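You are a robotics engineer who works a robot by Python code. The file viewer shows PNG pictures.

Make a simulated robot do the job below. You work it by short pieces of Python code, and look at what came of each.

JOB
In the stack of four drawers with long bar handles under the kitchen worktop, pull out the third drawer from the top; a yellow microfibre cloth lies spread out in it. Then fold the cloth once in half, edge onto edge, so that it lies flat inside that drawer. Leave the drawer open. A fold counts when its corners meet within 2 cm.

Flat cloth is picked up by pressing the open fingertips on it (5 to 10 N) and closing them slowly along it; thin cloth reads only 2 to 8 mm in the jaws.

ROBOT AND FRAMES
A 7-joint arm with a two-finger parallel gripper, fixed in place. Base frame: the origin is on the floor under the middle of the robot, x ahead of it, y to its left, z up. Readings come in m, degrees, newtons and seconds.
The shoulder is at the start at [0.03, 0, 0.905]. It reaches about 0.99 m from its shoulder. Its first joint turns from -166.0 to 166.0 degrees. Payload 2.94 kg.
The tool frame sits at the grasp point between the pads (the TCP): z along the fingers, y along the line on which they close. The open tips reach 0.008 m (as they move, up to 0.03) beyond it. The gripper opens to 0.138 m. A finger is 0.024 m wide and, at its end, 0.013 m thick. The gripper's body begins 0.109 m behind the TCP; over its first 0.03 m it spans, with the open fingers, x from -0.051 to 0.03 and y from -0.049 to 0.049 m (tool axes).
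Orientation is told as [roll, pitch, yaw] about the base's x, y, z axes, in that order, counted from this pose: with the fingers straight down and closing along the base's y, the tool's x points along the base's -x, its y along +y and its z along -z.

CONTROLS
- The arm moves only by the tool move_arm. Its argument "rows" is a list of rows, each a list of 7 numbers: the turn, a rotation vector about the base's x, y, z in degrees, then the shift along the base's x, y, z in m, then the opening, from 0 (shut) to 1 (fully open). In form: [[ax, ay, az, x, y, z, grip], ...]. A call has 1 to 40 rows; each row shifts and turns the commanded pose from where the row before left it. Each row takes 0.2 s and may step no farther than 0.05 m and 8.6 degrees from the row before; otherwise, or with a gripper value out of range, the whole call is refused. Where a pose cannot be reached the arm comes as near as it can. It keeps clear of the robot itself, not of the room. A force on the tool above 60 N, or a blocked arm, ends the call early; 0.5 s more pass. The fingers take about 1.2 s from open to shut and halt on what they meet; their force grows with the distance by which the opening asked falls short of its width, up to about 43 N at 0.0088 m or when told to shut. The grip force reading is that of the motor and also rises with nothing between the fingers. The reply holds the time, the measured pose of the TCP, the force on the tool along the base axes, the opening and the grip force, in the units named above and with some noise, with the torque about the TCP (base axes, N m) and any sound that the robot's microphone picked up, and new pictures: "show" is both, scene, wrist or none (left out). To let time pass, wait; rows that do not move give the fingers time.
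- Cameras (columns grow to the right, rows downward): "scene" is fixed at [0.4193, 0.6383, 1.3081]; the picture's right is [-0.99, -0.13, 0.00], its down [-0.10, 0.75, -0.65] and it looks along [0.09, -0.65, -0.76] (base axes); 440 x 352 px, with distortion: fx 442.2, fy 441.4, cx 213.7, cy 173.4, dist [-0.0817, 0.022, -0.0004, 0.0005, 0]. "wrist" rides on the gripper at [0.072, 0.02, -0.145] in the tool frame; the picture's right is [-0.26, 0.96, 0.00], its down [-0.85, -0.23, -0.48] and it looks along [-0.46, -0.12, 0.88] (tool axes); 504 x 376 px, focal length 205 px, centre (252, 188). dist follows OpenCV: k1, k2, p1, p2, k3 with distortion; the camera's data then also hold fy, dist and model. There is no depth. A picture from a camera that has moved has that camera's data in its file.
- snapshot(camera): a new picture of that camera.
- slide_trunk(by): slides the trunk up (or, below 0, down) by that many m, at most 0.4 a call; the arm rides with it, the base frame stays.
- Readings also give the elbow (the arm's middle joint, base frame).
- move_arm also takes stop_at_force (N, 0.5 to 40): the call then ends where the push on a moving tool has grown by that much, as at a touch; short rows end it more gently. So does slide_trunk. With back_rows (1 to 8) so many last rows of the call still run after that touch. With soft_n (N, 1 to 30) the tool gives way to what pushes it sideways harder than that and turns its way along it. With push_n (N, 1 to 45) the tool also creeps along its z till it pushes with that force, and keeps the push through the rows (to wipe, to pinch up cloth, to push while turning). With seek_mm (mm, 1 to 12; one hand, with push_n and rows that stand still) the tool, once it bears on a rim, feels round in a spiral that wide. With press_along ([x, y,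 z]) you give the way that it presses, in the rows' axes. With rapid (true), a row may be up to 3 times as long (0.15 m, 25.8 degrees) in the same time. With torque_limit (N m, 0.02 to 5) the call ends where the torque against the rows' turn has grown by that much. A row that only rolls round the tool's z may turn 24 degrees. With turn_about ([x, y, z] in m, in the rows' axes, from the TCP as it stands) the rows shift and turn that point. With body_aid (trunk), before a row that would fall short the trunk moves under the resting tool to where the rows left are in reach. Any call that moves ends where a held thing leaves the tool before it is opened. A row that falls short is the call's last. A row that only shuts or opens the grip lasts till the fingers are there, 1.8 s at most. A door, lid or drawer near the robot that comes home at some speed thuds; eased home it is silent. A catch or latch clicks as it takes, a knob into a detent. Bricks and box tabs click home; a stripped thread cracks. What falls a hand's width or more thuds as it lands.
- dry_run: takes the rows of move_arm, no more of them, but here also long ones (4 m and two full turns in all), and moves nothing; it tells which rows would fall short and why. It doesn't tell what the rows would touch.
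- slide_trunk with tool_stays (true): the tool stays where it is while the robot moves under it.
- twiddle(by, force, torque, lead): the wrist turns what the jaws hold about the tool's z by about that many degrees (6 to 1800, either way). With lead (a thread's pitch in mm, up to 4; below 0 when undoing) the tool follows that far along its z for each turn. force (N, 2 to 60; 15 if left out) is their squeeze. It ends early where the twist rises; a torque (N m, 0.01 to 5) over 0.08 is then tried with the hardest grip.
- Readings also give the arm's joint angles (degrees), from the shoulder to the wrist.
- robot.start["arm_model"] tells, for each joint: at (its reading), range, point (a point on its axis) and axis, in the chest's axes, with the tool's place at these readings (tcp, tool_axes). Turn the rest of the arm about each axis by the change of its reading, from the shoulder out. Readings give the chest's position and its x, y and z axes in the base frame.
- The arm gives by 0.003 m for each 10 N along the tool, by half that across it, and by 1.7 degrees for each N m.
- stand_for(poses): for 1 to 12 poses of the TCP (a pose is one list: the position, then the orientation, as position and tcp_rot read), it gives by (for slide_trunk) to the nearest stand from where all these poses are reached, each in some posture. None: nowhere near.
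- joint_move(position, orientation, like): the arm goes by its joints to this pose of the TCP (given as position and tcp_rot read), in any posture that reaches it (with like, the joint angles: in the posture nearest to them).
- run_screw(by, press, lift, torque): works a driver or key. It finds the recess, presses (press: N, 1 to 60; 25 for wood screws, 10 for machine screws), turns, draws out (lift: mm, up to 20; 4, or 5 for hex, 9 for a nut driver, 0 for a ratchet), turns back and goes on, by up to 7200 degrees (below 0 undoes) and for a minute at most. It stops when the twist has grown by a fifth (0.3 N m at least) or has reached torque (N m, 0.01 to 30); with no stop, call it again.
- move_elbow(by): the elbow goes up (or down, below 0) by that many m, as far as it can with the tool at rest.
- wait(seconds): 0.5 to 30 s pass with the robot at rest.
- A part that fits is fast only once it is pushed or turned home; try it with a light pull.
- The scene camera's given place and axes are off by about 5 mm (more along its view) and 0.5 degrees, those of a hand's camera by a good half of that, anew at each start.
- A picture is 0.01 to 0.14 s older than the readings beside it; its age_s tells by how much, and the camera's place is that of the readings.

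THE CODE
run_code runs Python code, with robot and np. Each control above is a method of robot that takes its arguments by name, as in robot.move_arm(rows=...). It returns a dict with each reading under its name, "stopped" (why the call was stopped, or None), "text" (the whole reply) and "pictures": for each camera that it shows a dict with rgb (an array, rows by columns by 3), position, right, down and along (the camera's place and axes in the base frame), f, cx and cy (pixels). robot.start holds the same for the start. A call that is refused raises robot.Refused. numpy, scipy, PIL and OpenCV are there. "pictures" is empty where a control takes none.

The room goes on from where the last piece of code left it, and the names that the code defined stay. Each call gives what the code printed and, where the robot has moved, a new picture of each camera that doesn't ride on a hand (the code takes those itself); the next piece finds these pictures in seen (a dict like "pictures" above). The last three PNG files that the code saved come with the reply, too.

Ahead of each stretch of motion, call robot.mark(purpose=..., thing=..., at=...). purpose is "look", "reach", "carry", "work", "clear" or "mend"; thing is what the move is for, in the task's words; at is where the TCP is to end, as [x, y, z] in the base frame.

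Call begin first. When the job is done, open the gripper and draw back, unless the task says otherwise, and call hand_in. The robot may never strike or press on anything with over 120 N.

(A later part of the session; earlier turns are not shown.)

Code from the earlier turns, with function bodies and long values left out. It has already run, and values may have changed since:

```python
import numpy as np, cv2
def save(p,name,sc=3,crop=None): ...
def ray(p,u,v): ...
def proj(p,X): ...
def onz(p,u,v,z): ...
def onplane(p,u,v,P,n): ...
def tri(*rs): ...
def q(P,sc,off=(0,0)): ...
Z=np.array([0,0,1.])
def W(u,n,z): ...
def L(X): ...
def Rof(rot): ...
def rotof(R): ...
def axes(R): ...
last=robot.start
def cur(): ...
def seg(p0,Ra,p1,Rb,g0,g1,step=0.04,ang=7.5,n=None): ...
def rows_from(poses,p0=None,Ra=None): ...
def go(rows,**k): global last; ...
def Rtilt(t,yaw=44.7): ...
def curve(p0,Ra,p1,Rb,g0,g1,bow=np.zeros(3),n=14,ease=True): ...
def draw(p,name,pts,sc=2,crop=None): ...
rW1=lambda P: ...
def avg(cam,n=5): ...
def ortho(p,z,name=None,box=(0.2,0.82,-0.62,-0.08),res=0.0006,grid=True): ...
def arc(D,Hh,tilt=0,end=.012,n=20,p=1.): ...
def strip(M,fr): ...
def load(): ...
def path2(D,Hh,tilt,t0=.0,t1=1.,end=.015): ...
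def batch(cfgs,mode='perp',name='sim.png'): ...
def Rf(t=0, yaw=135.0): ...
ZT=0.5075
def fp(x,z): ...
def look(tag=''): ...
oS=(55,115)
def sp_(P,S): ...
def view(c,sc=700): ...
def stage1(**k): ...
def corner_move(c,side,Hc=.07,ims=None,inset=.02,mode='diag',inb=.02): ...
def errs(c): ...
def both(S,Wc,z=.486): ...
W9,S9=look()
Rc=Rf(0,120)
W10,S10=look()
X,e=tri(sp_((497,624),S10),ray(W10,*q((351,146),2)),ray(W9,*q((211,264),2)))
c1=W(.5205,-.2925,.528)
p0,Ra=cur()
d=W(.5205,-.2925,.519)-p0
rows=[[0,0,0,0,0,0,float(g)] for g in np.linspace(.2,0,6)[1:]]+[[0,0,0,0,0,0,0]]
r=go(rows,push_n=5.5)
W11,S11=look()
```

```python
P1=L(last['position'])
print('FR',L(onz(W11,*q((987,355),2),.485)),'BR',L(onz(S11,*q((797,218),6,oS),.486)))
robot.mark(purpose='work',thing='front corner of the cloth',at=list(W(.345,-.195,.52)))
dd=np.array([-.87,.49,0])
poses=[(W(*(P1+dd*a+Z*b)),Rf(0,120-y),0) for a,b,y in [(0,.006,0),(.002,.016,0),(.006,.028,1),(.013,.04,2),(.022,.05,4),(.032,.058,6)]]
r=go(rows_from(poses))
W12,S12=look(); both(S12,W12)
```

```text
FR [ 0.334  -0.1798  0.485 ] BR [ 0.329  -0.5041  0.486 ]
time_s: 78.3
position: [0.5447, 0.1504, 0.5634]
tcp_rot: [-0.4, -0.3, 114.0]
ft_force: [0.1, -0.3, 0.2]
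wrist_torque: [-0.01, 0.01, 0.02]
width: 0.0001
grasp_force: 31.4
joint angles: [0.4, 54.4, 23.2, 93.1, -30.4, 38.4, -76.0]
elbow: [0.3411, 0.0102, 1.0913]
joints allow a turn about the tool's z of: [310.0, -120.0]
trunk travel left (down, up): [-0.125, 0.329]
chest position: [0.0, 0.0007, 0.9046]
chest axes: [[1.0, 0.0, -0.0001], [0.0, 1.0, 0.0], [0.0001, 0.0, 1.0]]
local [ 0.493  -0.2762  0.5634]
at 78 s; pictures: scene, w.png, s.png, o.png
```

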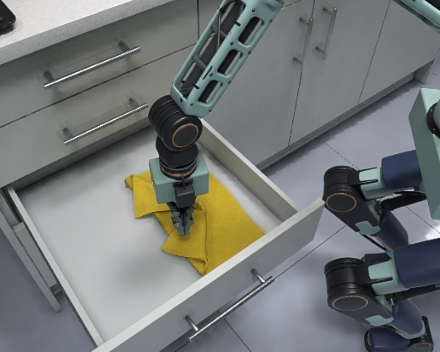

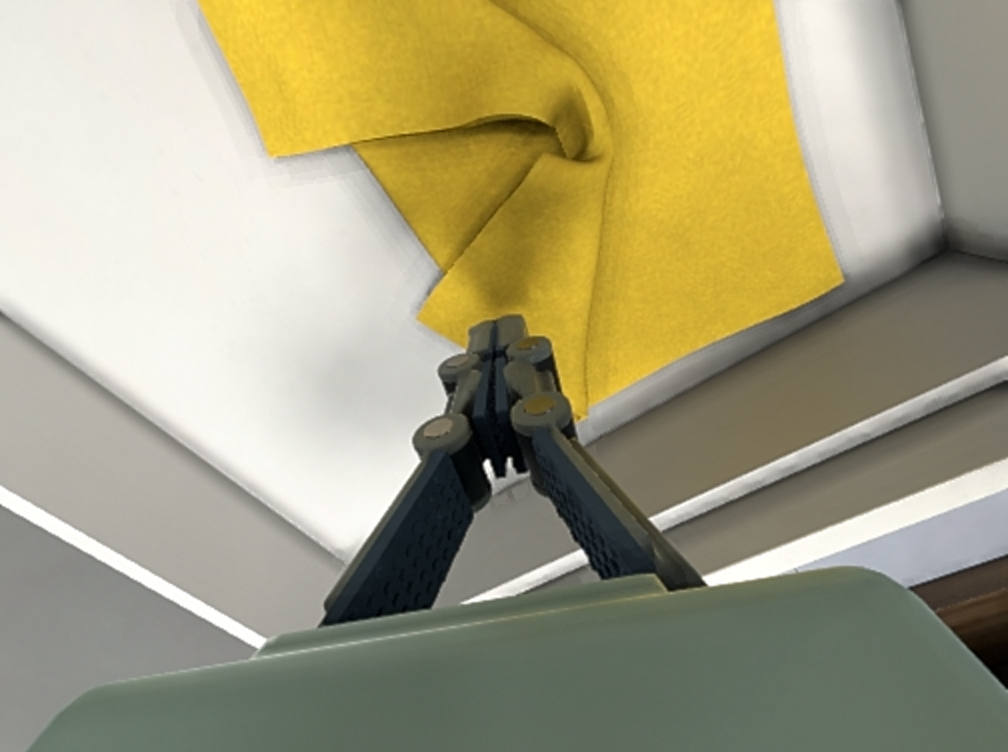

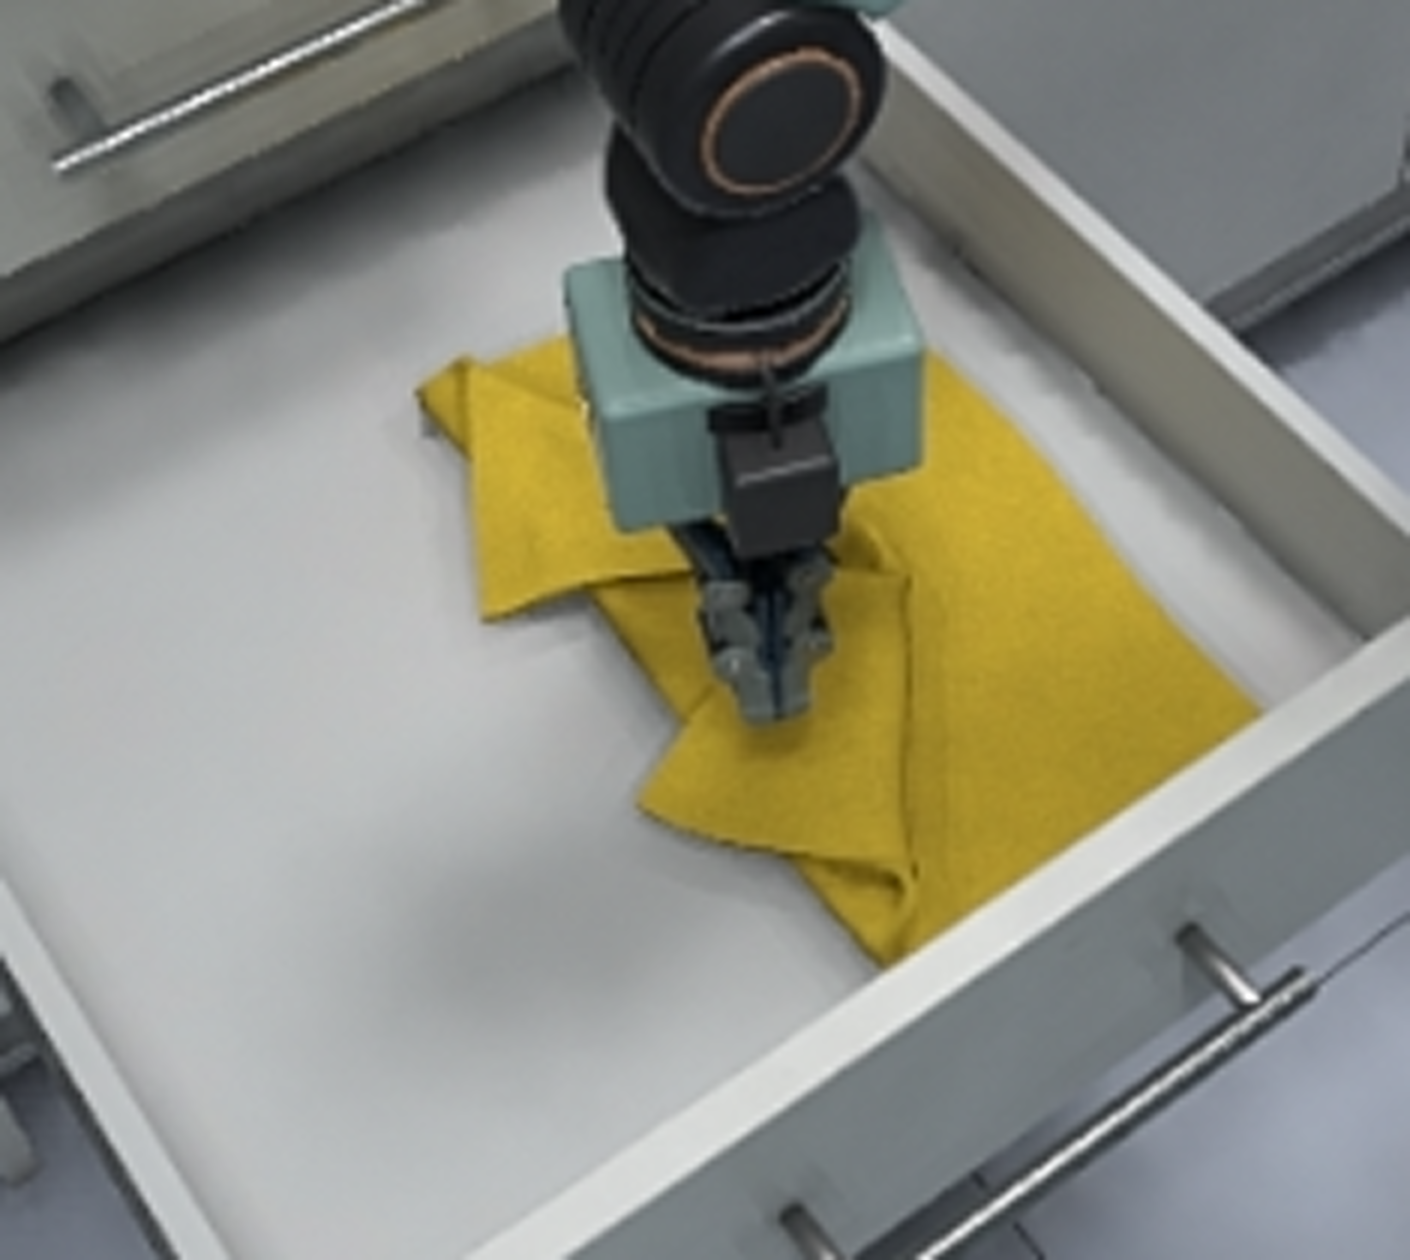

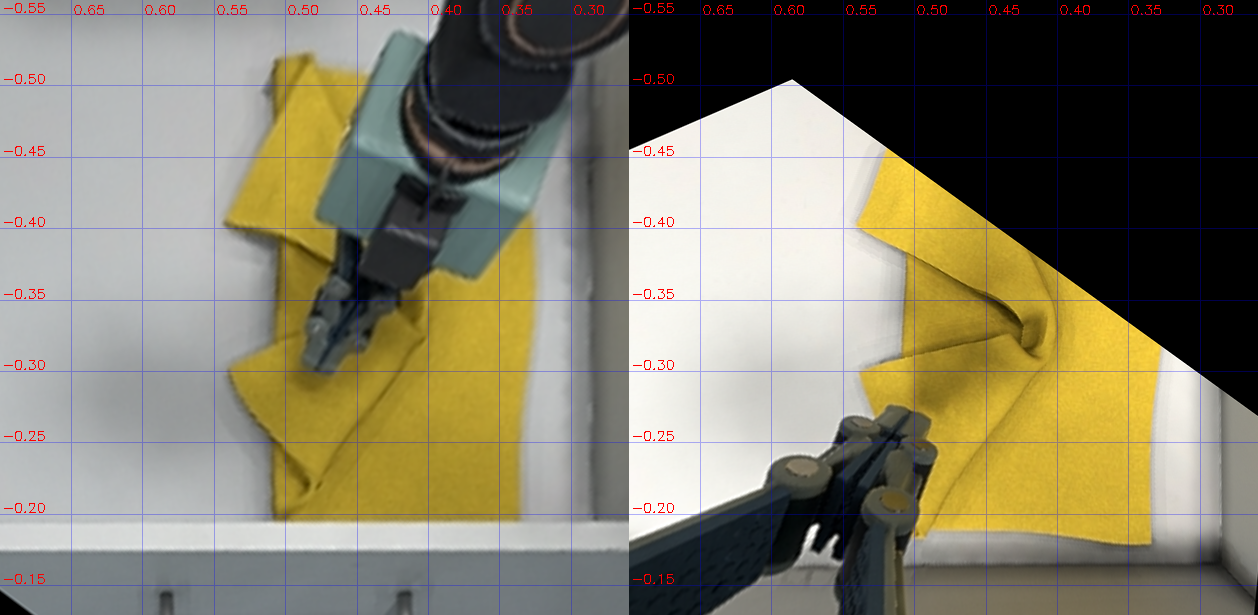

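```python
X,e=tri(sp_((637,805),S12),ray(W12,*q((416,318),2))); print('front tip',L(X),e)
tip=L(onz(W12,*q((416,318),2),.486)); print(tip)
dg=np.array([np.cos(np.radians(-21)),np.sin(np.radians(-21)),0]); Rc=Rf(0,134.7-21)
t1=tip-dg*.010
robot.mark(purpose='mend',thing='front corner of the cloth',at=list(W(*(t1+dg*.03)[:2],.511)))
p0,Ra=cur()
r=go(rows_from(curve(p0,Ra,W(t1[0],t1[1],.524),Rc,0,0,bow=Z*.008,n=4)))
p0,Ra=cur(); d=W(t1[0],t1[1],.517)-p0
r=go([[0,0,0,*map(float,d),0]]+[[0,0,0,0,0,-.003,0]]*5,stop_at_force=3.5)
v=W(*dg)
r=go([[0,0,0,*map(float,v*s),0] for s in (.004,.007,.008,.007,.005)])
W13,S13=look(); both(S13,W13)
```

```text
front tip [ 0.5397 -0.3005  0.4863] [0.0012, 0.0012]
[ 0.5389 -0.2997  0.486 ]
time_s: 79.4
position: [0.5858, 0.1612, 0.5232]
tcp_rot: [0.2, 0.1, 113.6]
ft_force: [-0.6, -0.1, -0.2]
wrist_torque: [-0.01, 0.0, 0.03]
width: 0.0001
grasp_force: 31.3
joint angles: [-2.1, 64.0, 22.4, 79.6, -30.6, 42.5, -77.8]
elbow: [0.3656, 0.0257, 1.0312]
joints allow a turn about the tool's z of: [300.0, -110.0]
trunk travel left (down, up): [-0.125, 0.329]
chest position: [0.0, 0.0007, 0.9046]
chest axes: [[1.0, 0.0, 0.0], [0.0, 1.0, 0.0], [0.0, 0.0, 1.0]]
local [ 0.5298 -0.2975  0.5232]
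time_s: 81.4
position: [0.5846, 0.1634, 0.5073]
tcp_rot: [-0.1, 0.0, 113.6]
ft_force: [-0.3, 0.2, 1.9]
wrist_torque: [-0.01, -0.01, 0.04]
width: 0.0001
grasp_force: 31.7
joint angles: [-2.7, 65.8, 21.7, 79.0, -31.1, 41.0, -77.3]
elbow: [0.3687, 0.0293, 1.0211]
joints allow a turn about the tool's z of: [300.0, -110.0]
trunk travel left (down, up): [-0.125, 0.329]
chest position: [-0.0001, 0.0007, 0.9046]
chest axes: [[1.0, 0.0, 0.0002], [0.0, 1.0, 0.0], [-0.0002, 0.0, 1.0]]
stopped in row 6: the force on the tool changed by as much as was asked; the commanded pose now lies on the row's line, as far along as the tool got
local [ 0.5305 -0.2951  0.5073]
time_s: 82.6
position: [0.6119, 0.1747, 0.5059]
tcp_rot: [0.1, 0.0, 113.6]
ft_force: [0.1, -0.5, 1.6]
wrist_torque: [-0.02, 0.01, -0.01]
width: 0.0001
grasp_force: 30.9
joint angles: [-3.8, 69.7, 22.7, 69.9, -30.2, 46.1, -79.6]
elbow: [0.3749, 0.0385, 1.0008]
joints allow a turn about the tool's z of: [300.0, -110.0]
trunk travel left (down, up): [-0.125, 0.329]
chest position: [-0.0001, 0.0007, 0.9046]
chest axes: [[1.0, 0.0, 0.0001], [0.0, 1.0, 0.0], [-0.0001, 0.0, 1.0]]
local [ 0.5578 -0.3062  0.5059]
at 83 s; pictures: scene, w.png, s.png, o.png
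```

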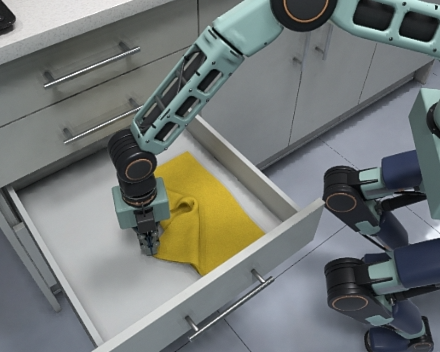

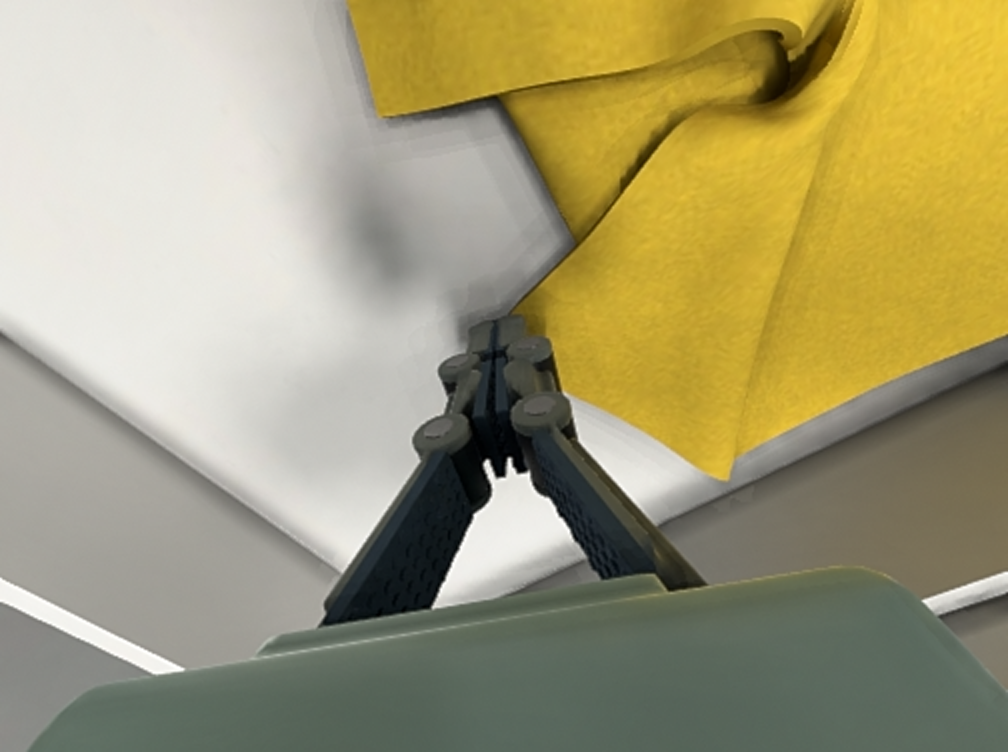

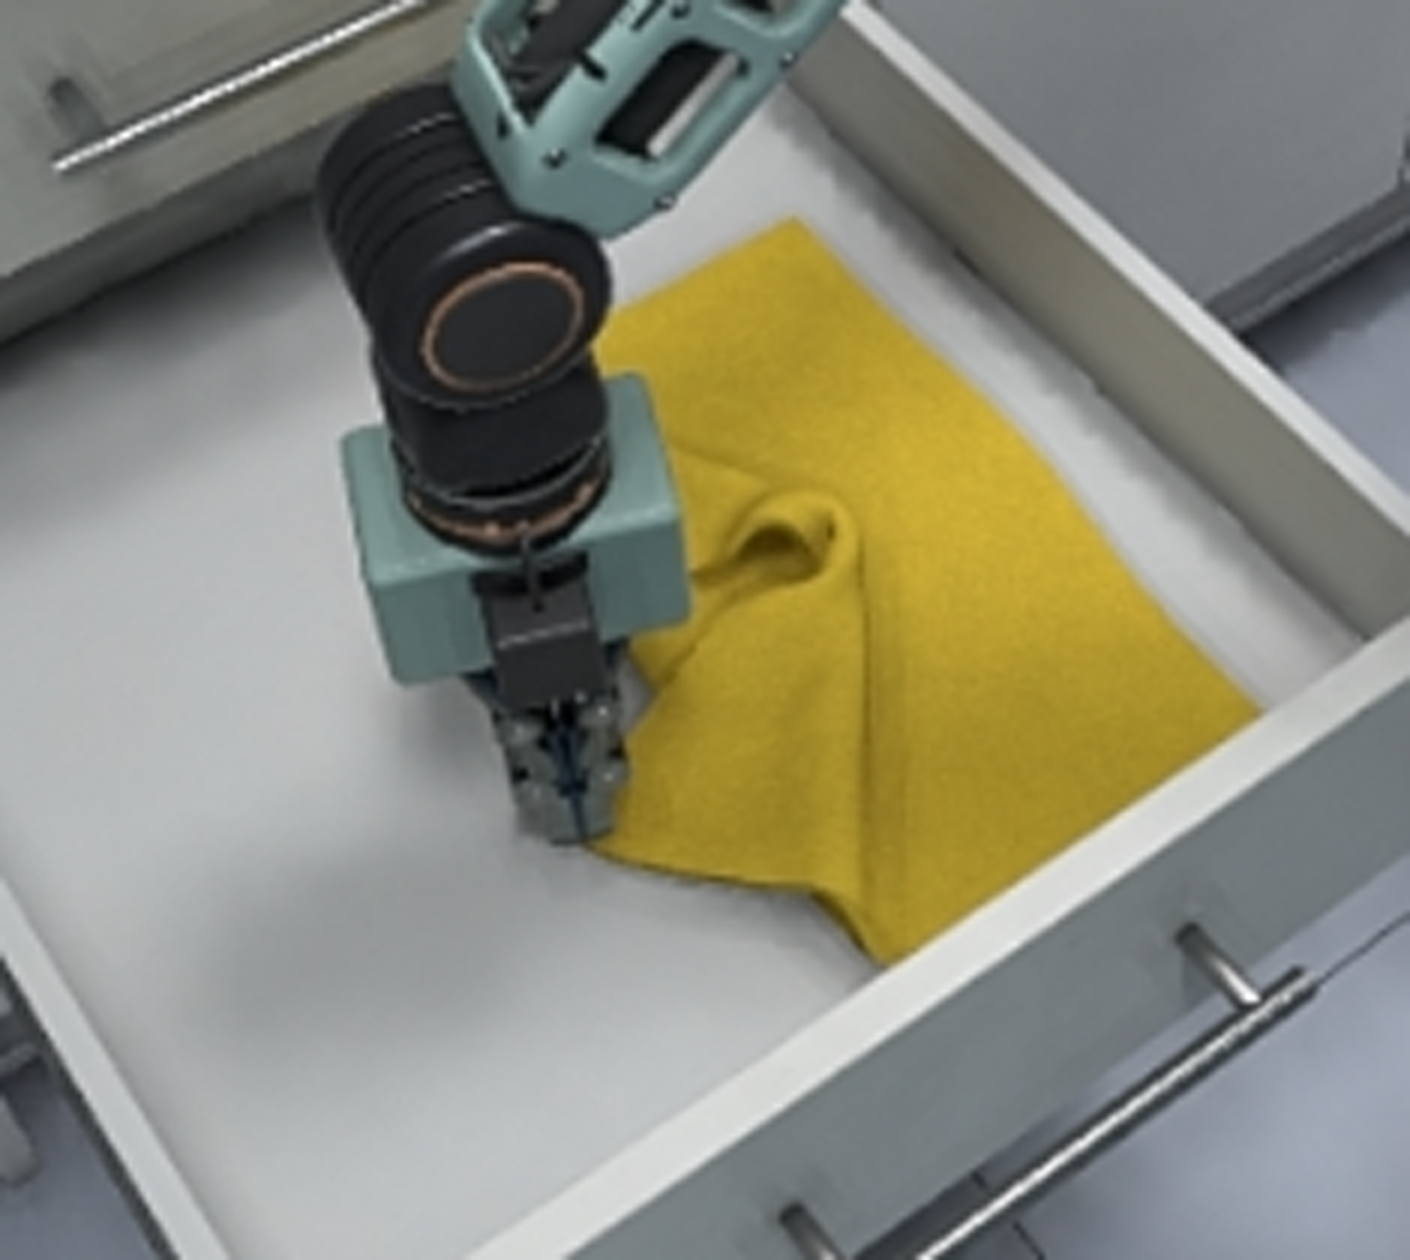

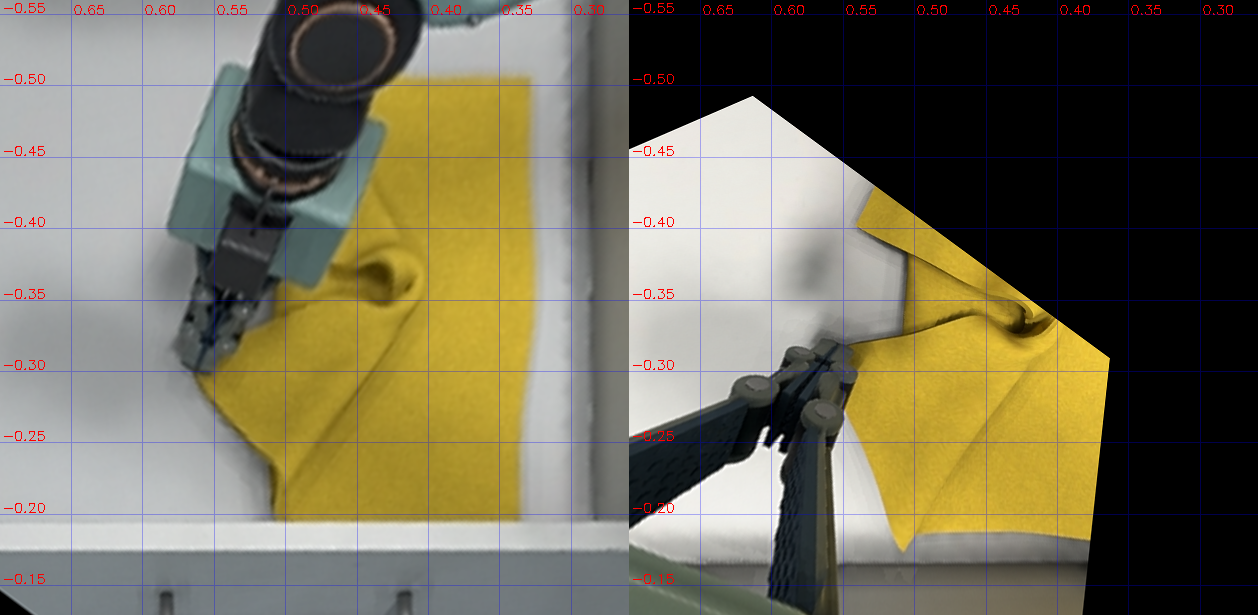

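```python
tip2=tip+ (L(last['position'])-np.array([.5305,-.2951,.5073]))*[1,1,0]
t2=tip2-dg*.026; p0,Ra=cur(); l0=L(p0)
robot.mark(purpose='mend',thing='front corner of the cloth',at=list(W(t2[0],t2[1],.509)))
r=go(rows_from([(p0+Z*.008,Rc,0),(W(*(l0*.8+t2*.2)[:2],.524),Rc,.1),(W(*(l0*.3+t2*.7)[:2],.53),Rc,.24),(W(t2[0],t2[1],.528),Rc,.305)]))
W14=avg('wrist',3); save(W14,'w2.png',8,(190,95,325,225))
ortho(W14,0.485,'o.png',box=(.48,.60,-.36,-.24),res=.00015); print(tip2,t2)
```

```text
time_s: 83.9
position: [0.598, 0.166, 0.5288]
tcp_rot: [-0.1, 0.1, 113.5]
ft_force: [-0.2, -0.3, 0.4]
wrist_torque: [0.04, 0.02, 0.0]
width: 0.0415
grasp_force: 0.2
joint angles: [-2.6, 65.0, 22.7, 76.4, -30.1, 44.5, -78.5]
elbow: [0.3671, 0.0267, 1.0288]
joints allow a turn about the tool's z of: [300.0, -110.0]
trunk travel left (down, up): [-0.125, 0.329]
chest position: [0.0, 0.0007, 0.9046]
chest axes: [[1.0, 0.0, -0.0001], [0.0, 1.0, 0.0], [0.0001, 0.0, 1.0]]
local [ 0.5418 -0.3026  0.5288]
[ 0.5663 -0.3108  0.486 ] [ 0.542  -0.3015  0.486 ]
at 84 s; pictures: scene, w2.png, o.png
```

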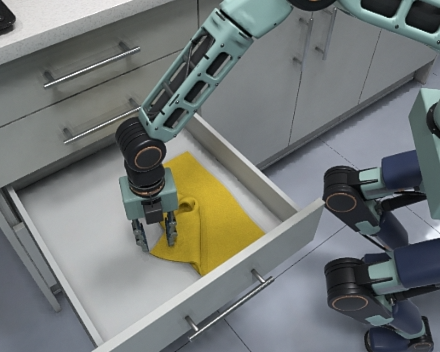

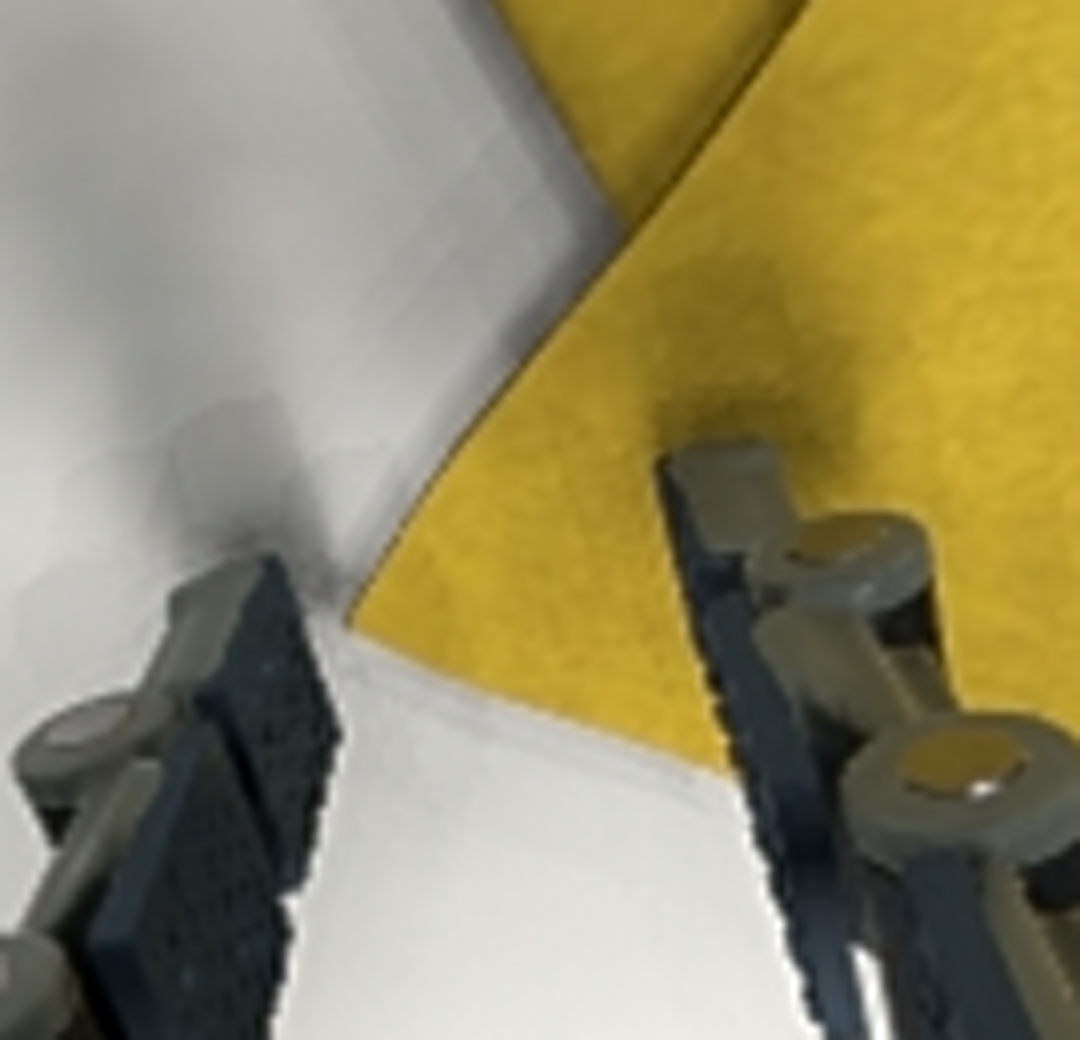

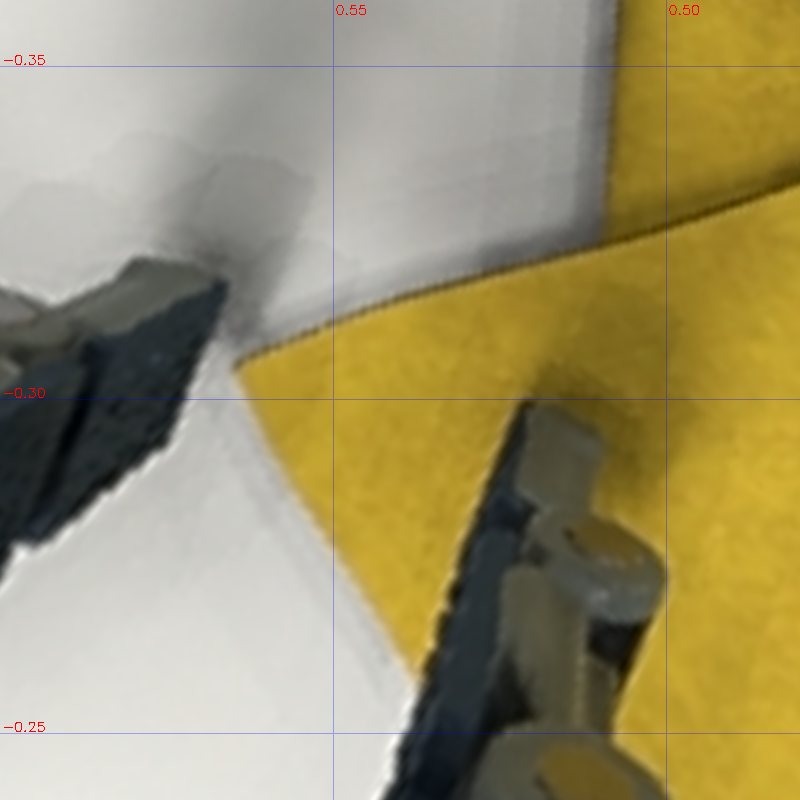

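```python
p0,Ra=cur(); d=W(.5395,-.2955,.517)-p0
r=go([[0,0,0,*map(float,d),.305]]+[[0,0,0,0,0,-.003,.305]]*5,stop_at_force=3.5,show='wrist')
save(r['pictures']['wrist'],'w3.png',6,(190,95,325,225))
```

```text
time_s: 85.7
position: [0.592, 0.1706, 0.511]
tcp_rot: [0.0, 0.1, 113.5]
ft_force: [-0.1, -0.7, 2.8]
wrist_torque: [-0.03, 0.06, 0.01]
width: 0.0415
grasp_force: 0.1
joint angles: [-3.3, 66.3, 22.1, 76.7, -30.6, 42.9, -77.7]
elbow: [0.3721, 0.0323, 1.0197]
joints allow a turn about the tool's z of: [300.0, -110.0]
trunk travel left (down, up): [-0.125, 0.329]
chest position: [-0.0001, 0.0007, 0.9046]
chest axes: [[1.0, 0.0, 0.0002], [0.0, 1.0, 0.0001], [-0.0002, -0.0001, 1.0]]
stopped in row 5: the force on the tool changed by as much as was asked; the commanded pose now lies on the row's line, as far along as the tool got
local [ 0.5408 -0.2951  0.511 ]
at 86 s; pictures: scene, w3.png
```

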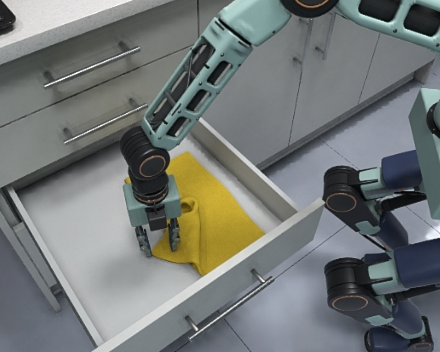

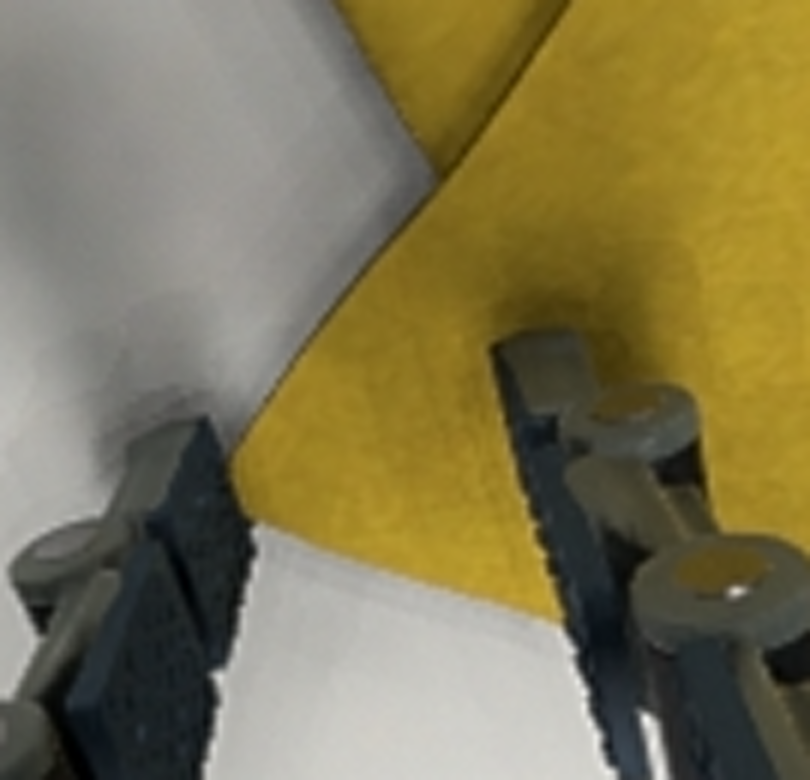

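```python
robot.mark(purpose='work',thing='front corner of the cloth',at=list(last['position']))
v=-W(*dg)*0.011/7
rows=[[0,0,0,0,0,0,.305]]+[[0,0,0,*map(float,v),float(g)] for g in np.linspace(.305,.04,8)[1:]]+[[0,0,0,0,0,0,0]]
r=go(rows,push_n=7)
W15,S15=look(); save(W15,'w2.png',8,(190,105,315,225))
```

```text
time_s: 87.8
position: [0.5829, 0.1665, 0.5082]
tcp_rot: [-0.1, 0.4, 113.8]
ft_force: [0.2, -1.4, 5.5]
wrist_torque: [-0.05, 0.01, -0.03]
width: 0.0036
grasp_force: 43.1
joint angles: [-3.3, 65.5, 21.4, 79.4, -31.1, 40.8, -76.7]
elbow: [0.3719, 0.0298, 1.0228]
joints allow a turn about the tool's z of: [300.0, -110.0]
trunk travel left (down, up): [-0.125, 0.329]
chest position: [-0.0003, 0.0006, 0.9046]
chest axes: [[1.0, 0.0, 0.0005], [0.0, 1.0, 0.0001], [-0.0005, -0.0001, 1.0]]
local [ 0.5314 -0.2917  0.5082]
at 88 s; pictures: scene, w.png, s.png, w2.png
```

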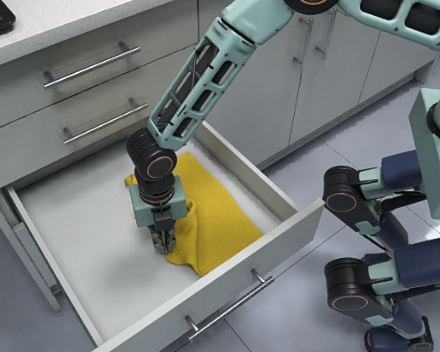

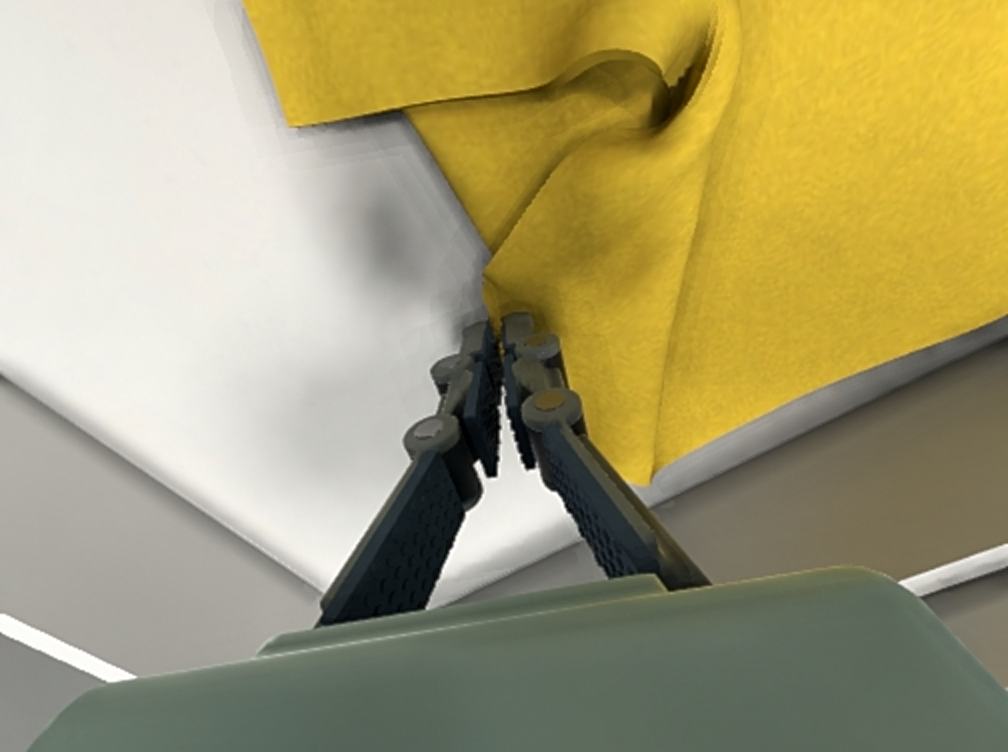

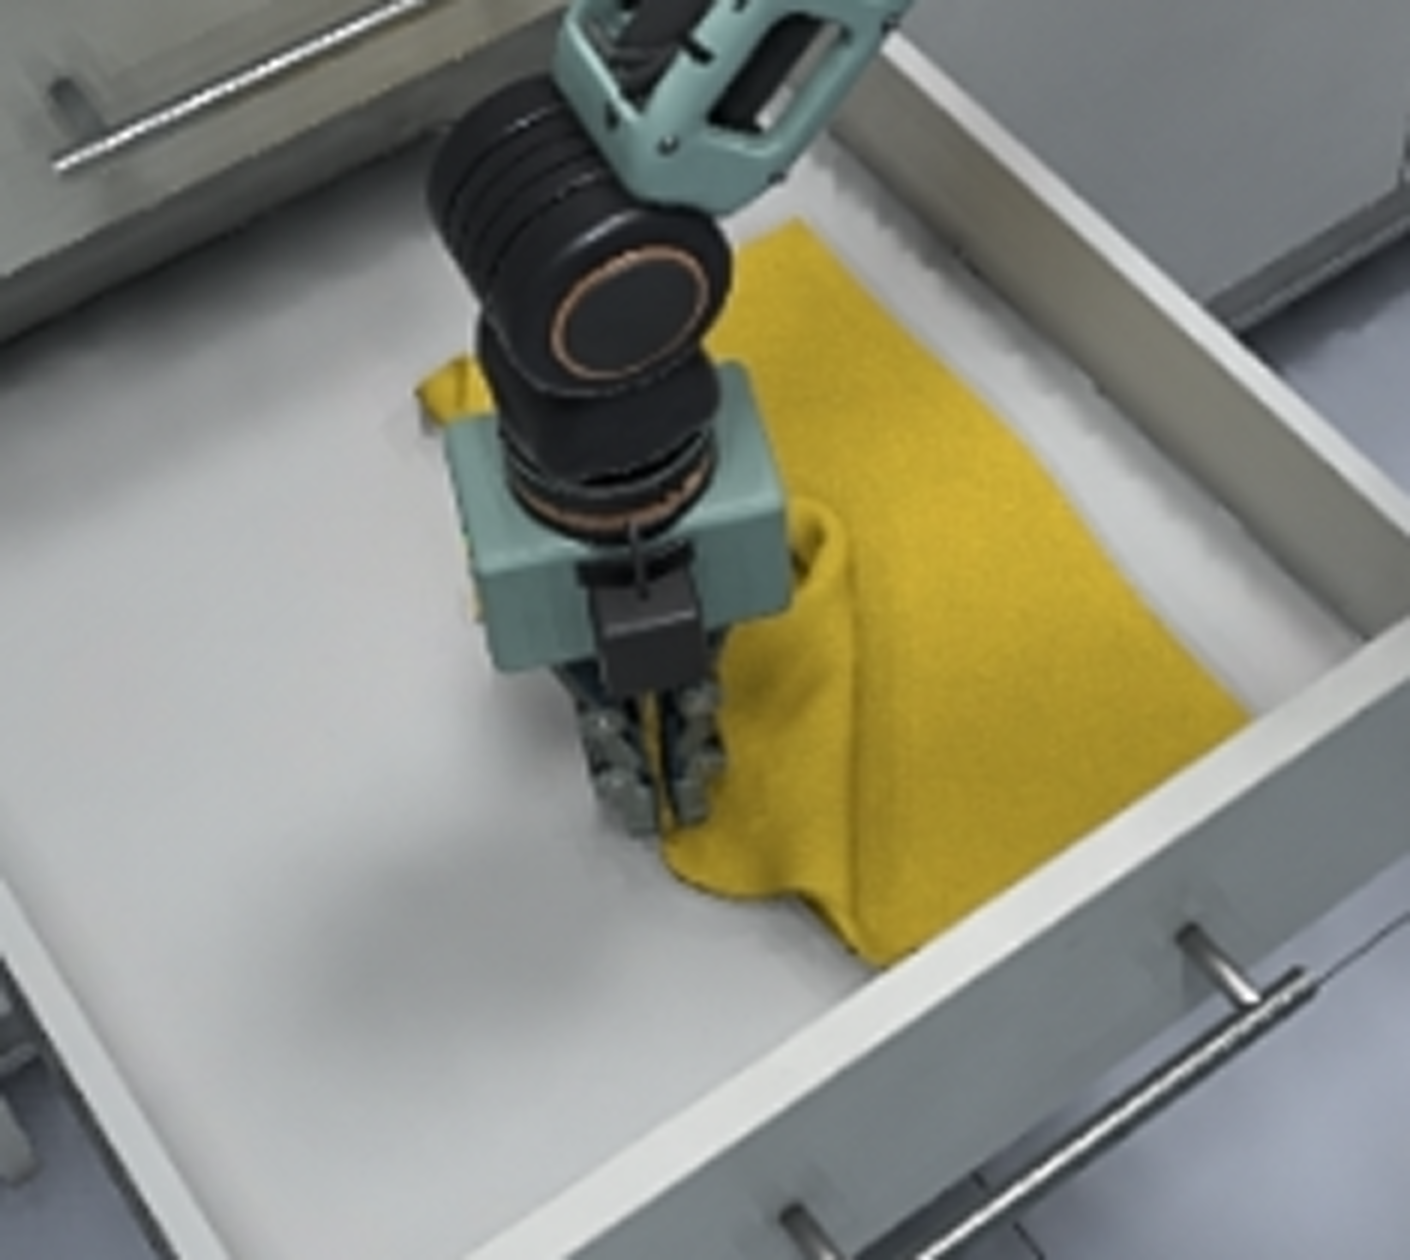

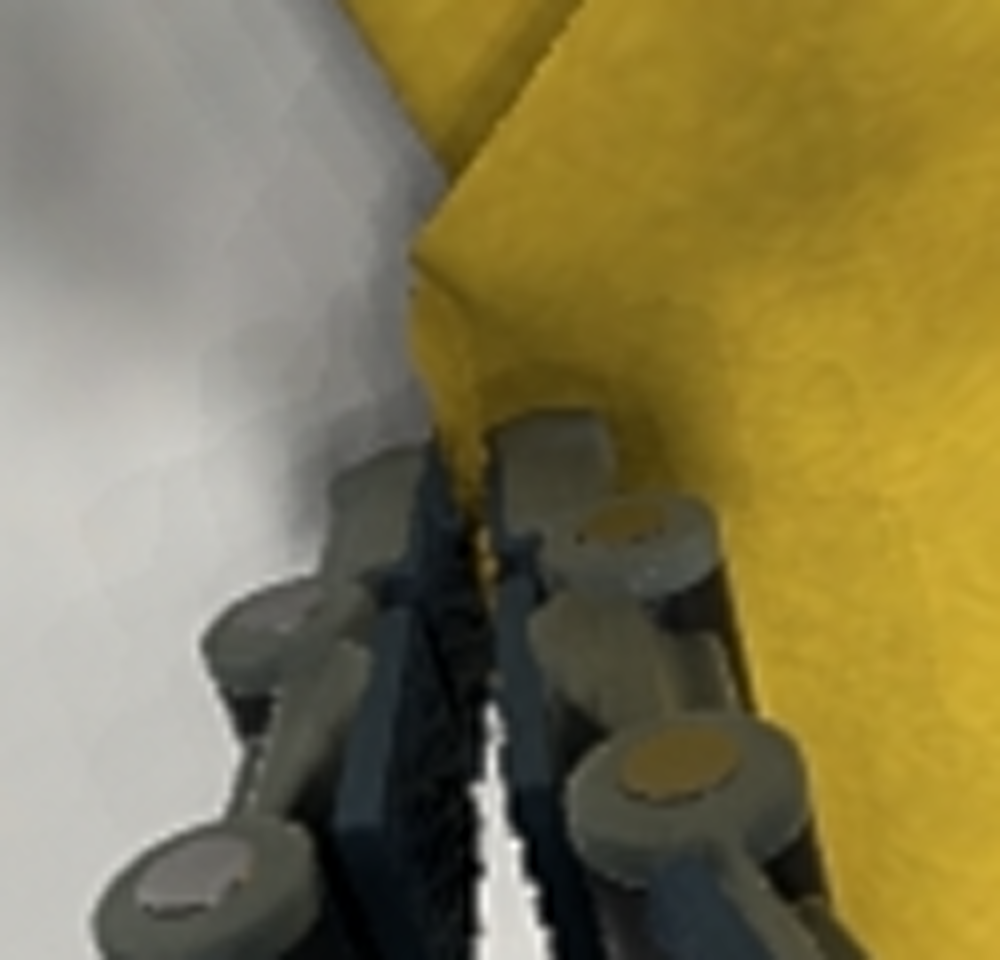

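```python
P1=L(last['position']); E1=np.array([.372,-.212,0])
def arcp(P1,E1,a,Hh,zend=.014):
    s=(1-np.cos(np.radians(a)))/2
    xy=P1[:2]+(E1[:2]-P1[:2])*s
    return W(xy[0],xy[1],ZT+Hh*np.sin(np.radians(a))+zend*s),s
robot.mark(purpose='work',thing='front corner of the cloth',at=list(W(.372,-.212,.522)))
poses=[]
for a in (5,14,25,37,50,63,76,88,98):
    p,s=arcp(P1,E1,a,.08); poses.append((p,Rf(0,113.7-24*s),0))
r=go(rows_from(poses))
W16,S16=look(); both(S16,W16)
```

```text
time_s: 90.1
position: [0.4857, 0.1357, 0.5917]
tcp_rot: [0.1, -0.2, 100.2]
ft_force: [-0.4, 0.1, -1.0]
wrist_torque: [-0.01, 0.05, 0.13]
width: 0.0036
grasp_force: 42.7
joint angles: [-0.1, 44.7, 20.6, 106.6, -26.0, 33.6, -63.0]
elbow: [0.3048, 0.0112, 1.1398]
joints allow a turn about the tool's z of: [300.0, -140.0]
trunk travel left (down, up): [-0.125, 0.329]
chest position: [0.0, 0.0007, 0.9046]
chest axes: [[1.0, 0.0, -0.0001], [0.0, 1.0, 0.0], [0.0001, 0.0, 1.0]]
local [ 0.4407 -0.2452  0.5917]
at 91 s; pictures: scene, w.png, s.png, o.png
```

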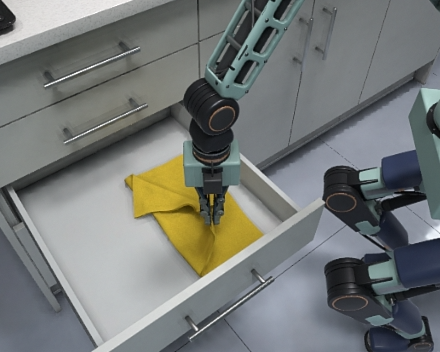

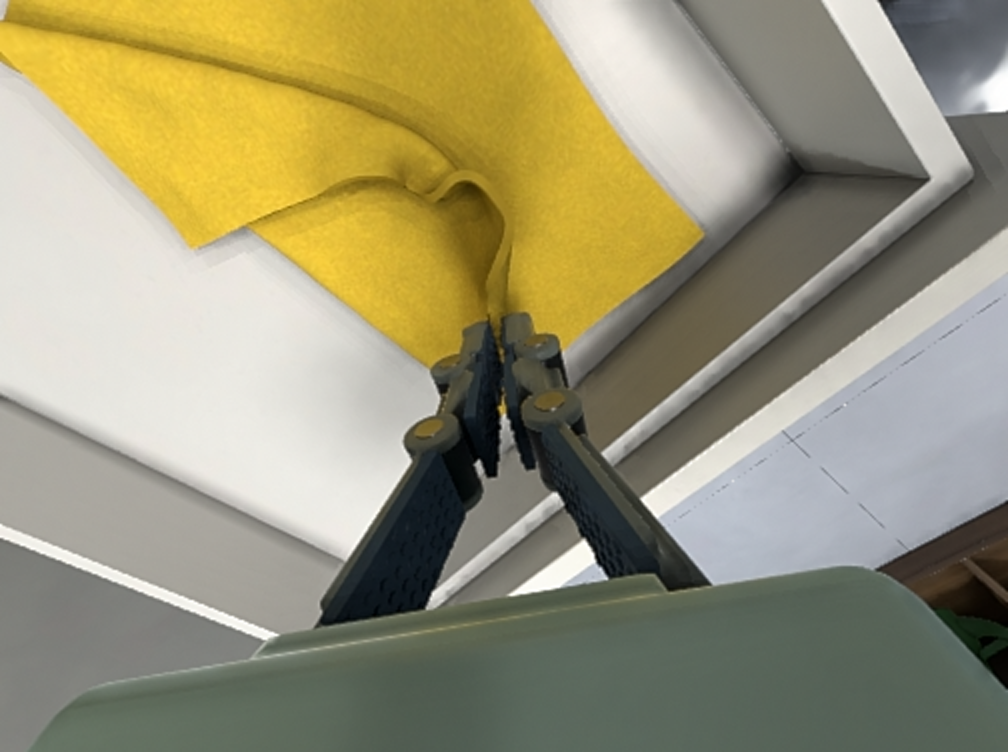

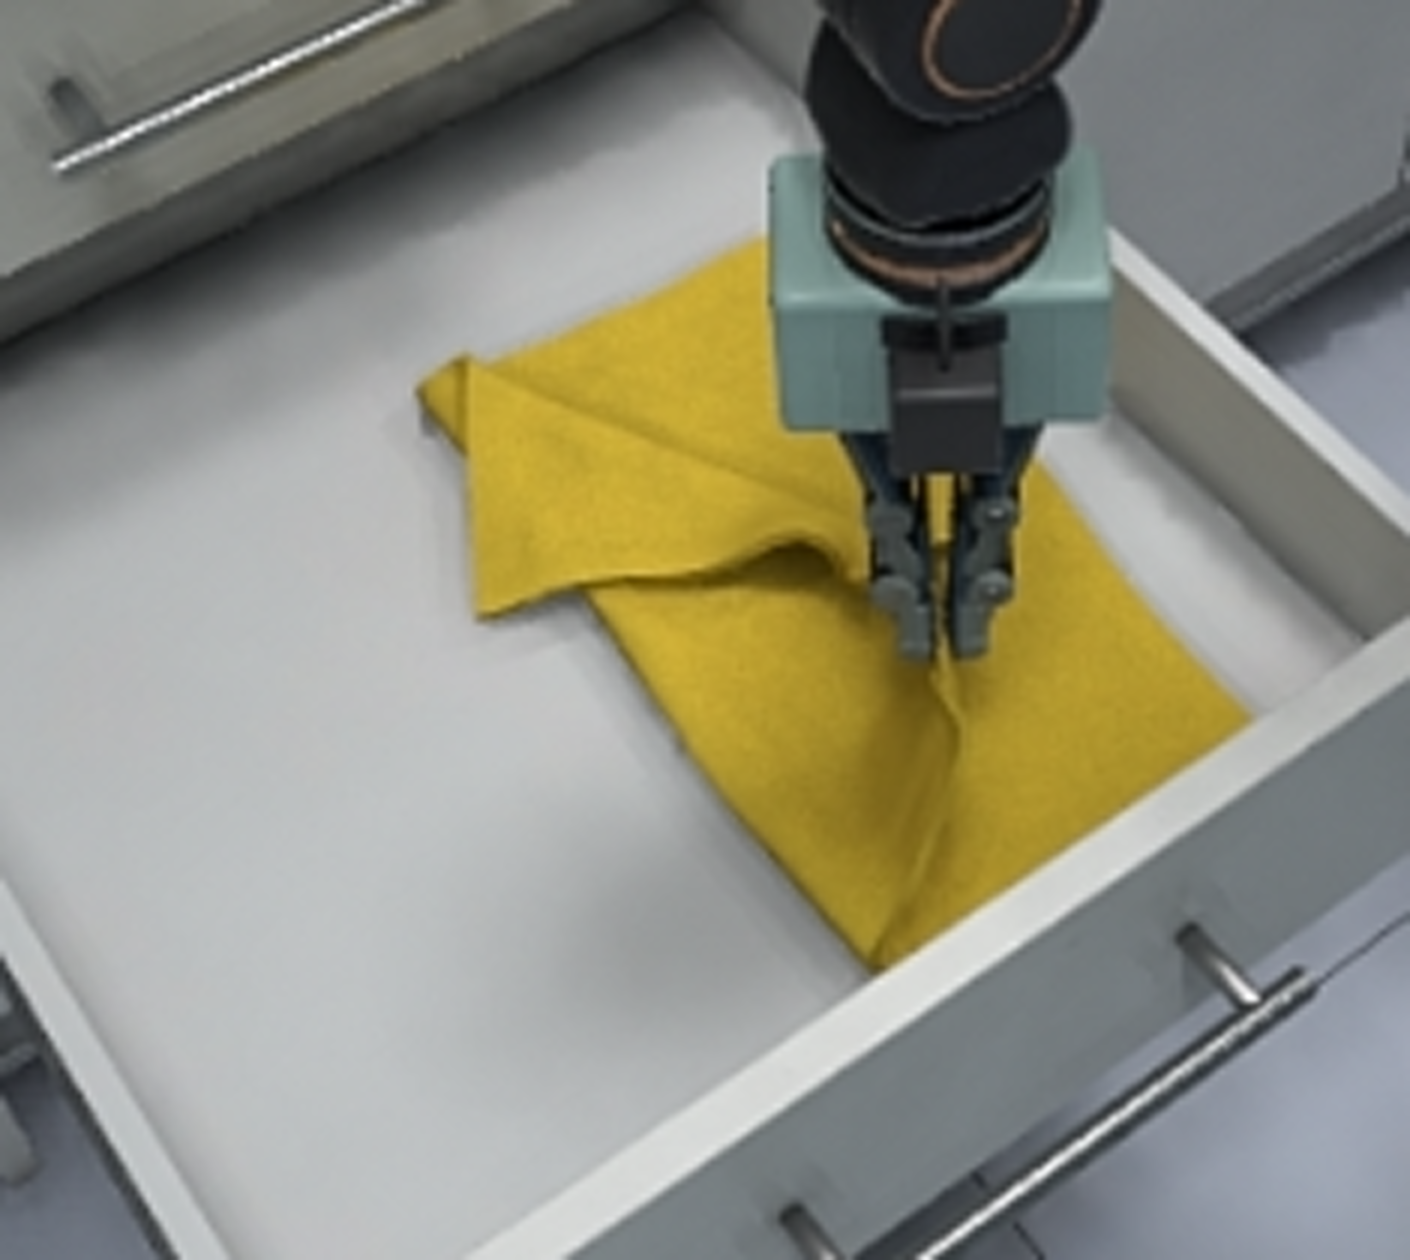

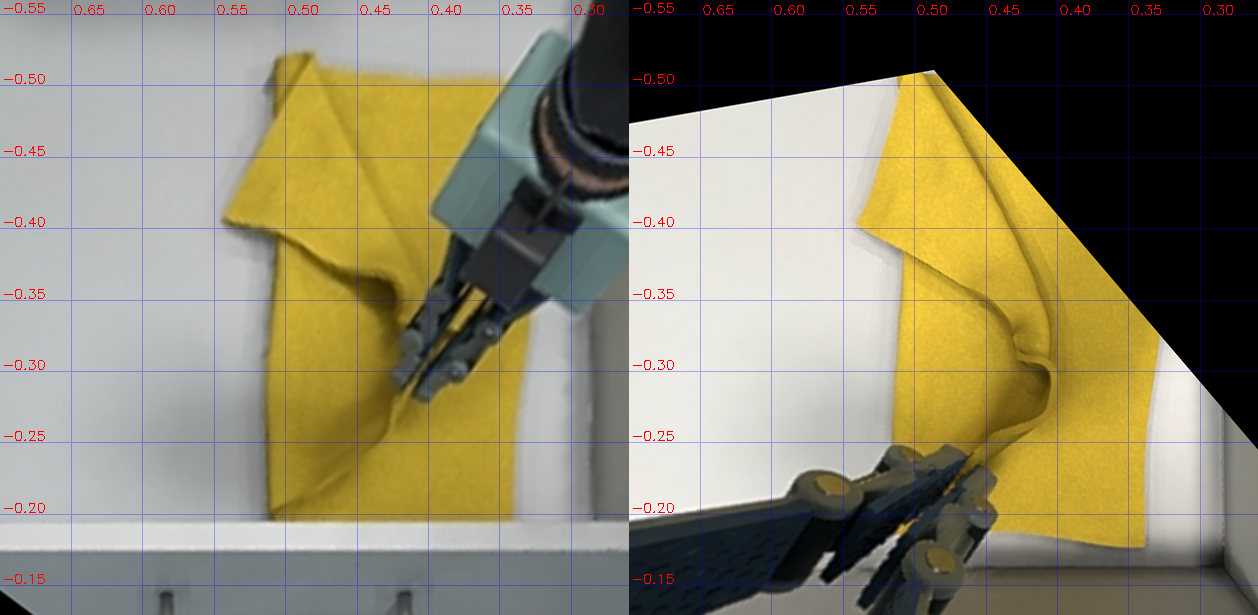

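```python
E1=np.array([.368,-.208,0])
poses=[]
for a in (106,118,130,142,153,163,171):
    p,s=arcp(P1,E1,a,.08,.01); poses.append((p,Rf(0,113.7-24*s),0))
r=go(rows_from(poses))
W17,S17=look(); both(S17,W17)
```

```text
time_s: 92.3
position: [0.41, 0.1108, 0.5302]
tcp_rot: [-0.1, 0.0, 89.7]
ft_force: [0.0, -0.2, 0.2]
wrist_torque: [0.0, -0.01, 0.11]
width: 0.0036
grasp_force: 42.6
joint angles: [-7.4, 45.9, 9.8, 121.1, -27.9, 15.0, -48.4]
elbow: [0.3086, 0.0423, 1.1304]
joints allow a turn about the tool's z of: [310.0, -160.0]
trunk travel left (down, up): [-0.125, 0.329]
chest position: [0.0, 0.0007, 0.9046]
chest axes: [[1.0, 0.0, 0.0], [0.0, 1.0, 0.0], [0.0, 0.0, 1.0]]
local [ 0.3694 -0.2096  0.5302]
at 92 s; pictures: scene, w.png, s.png, o.png
```

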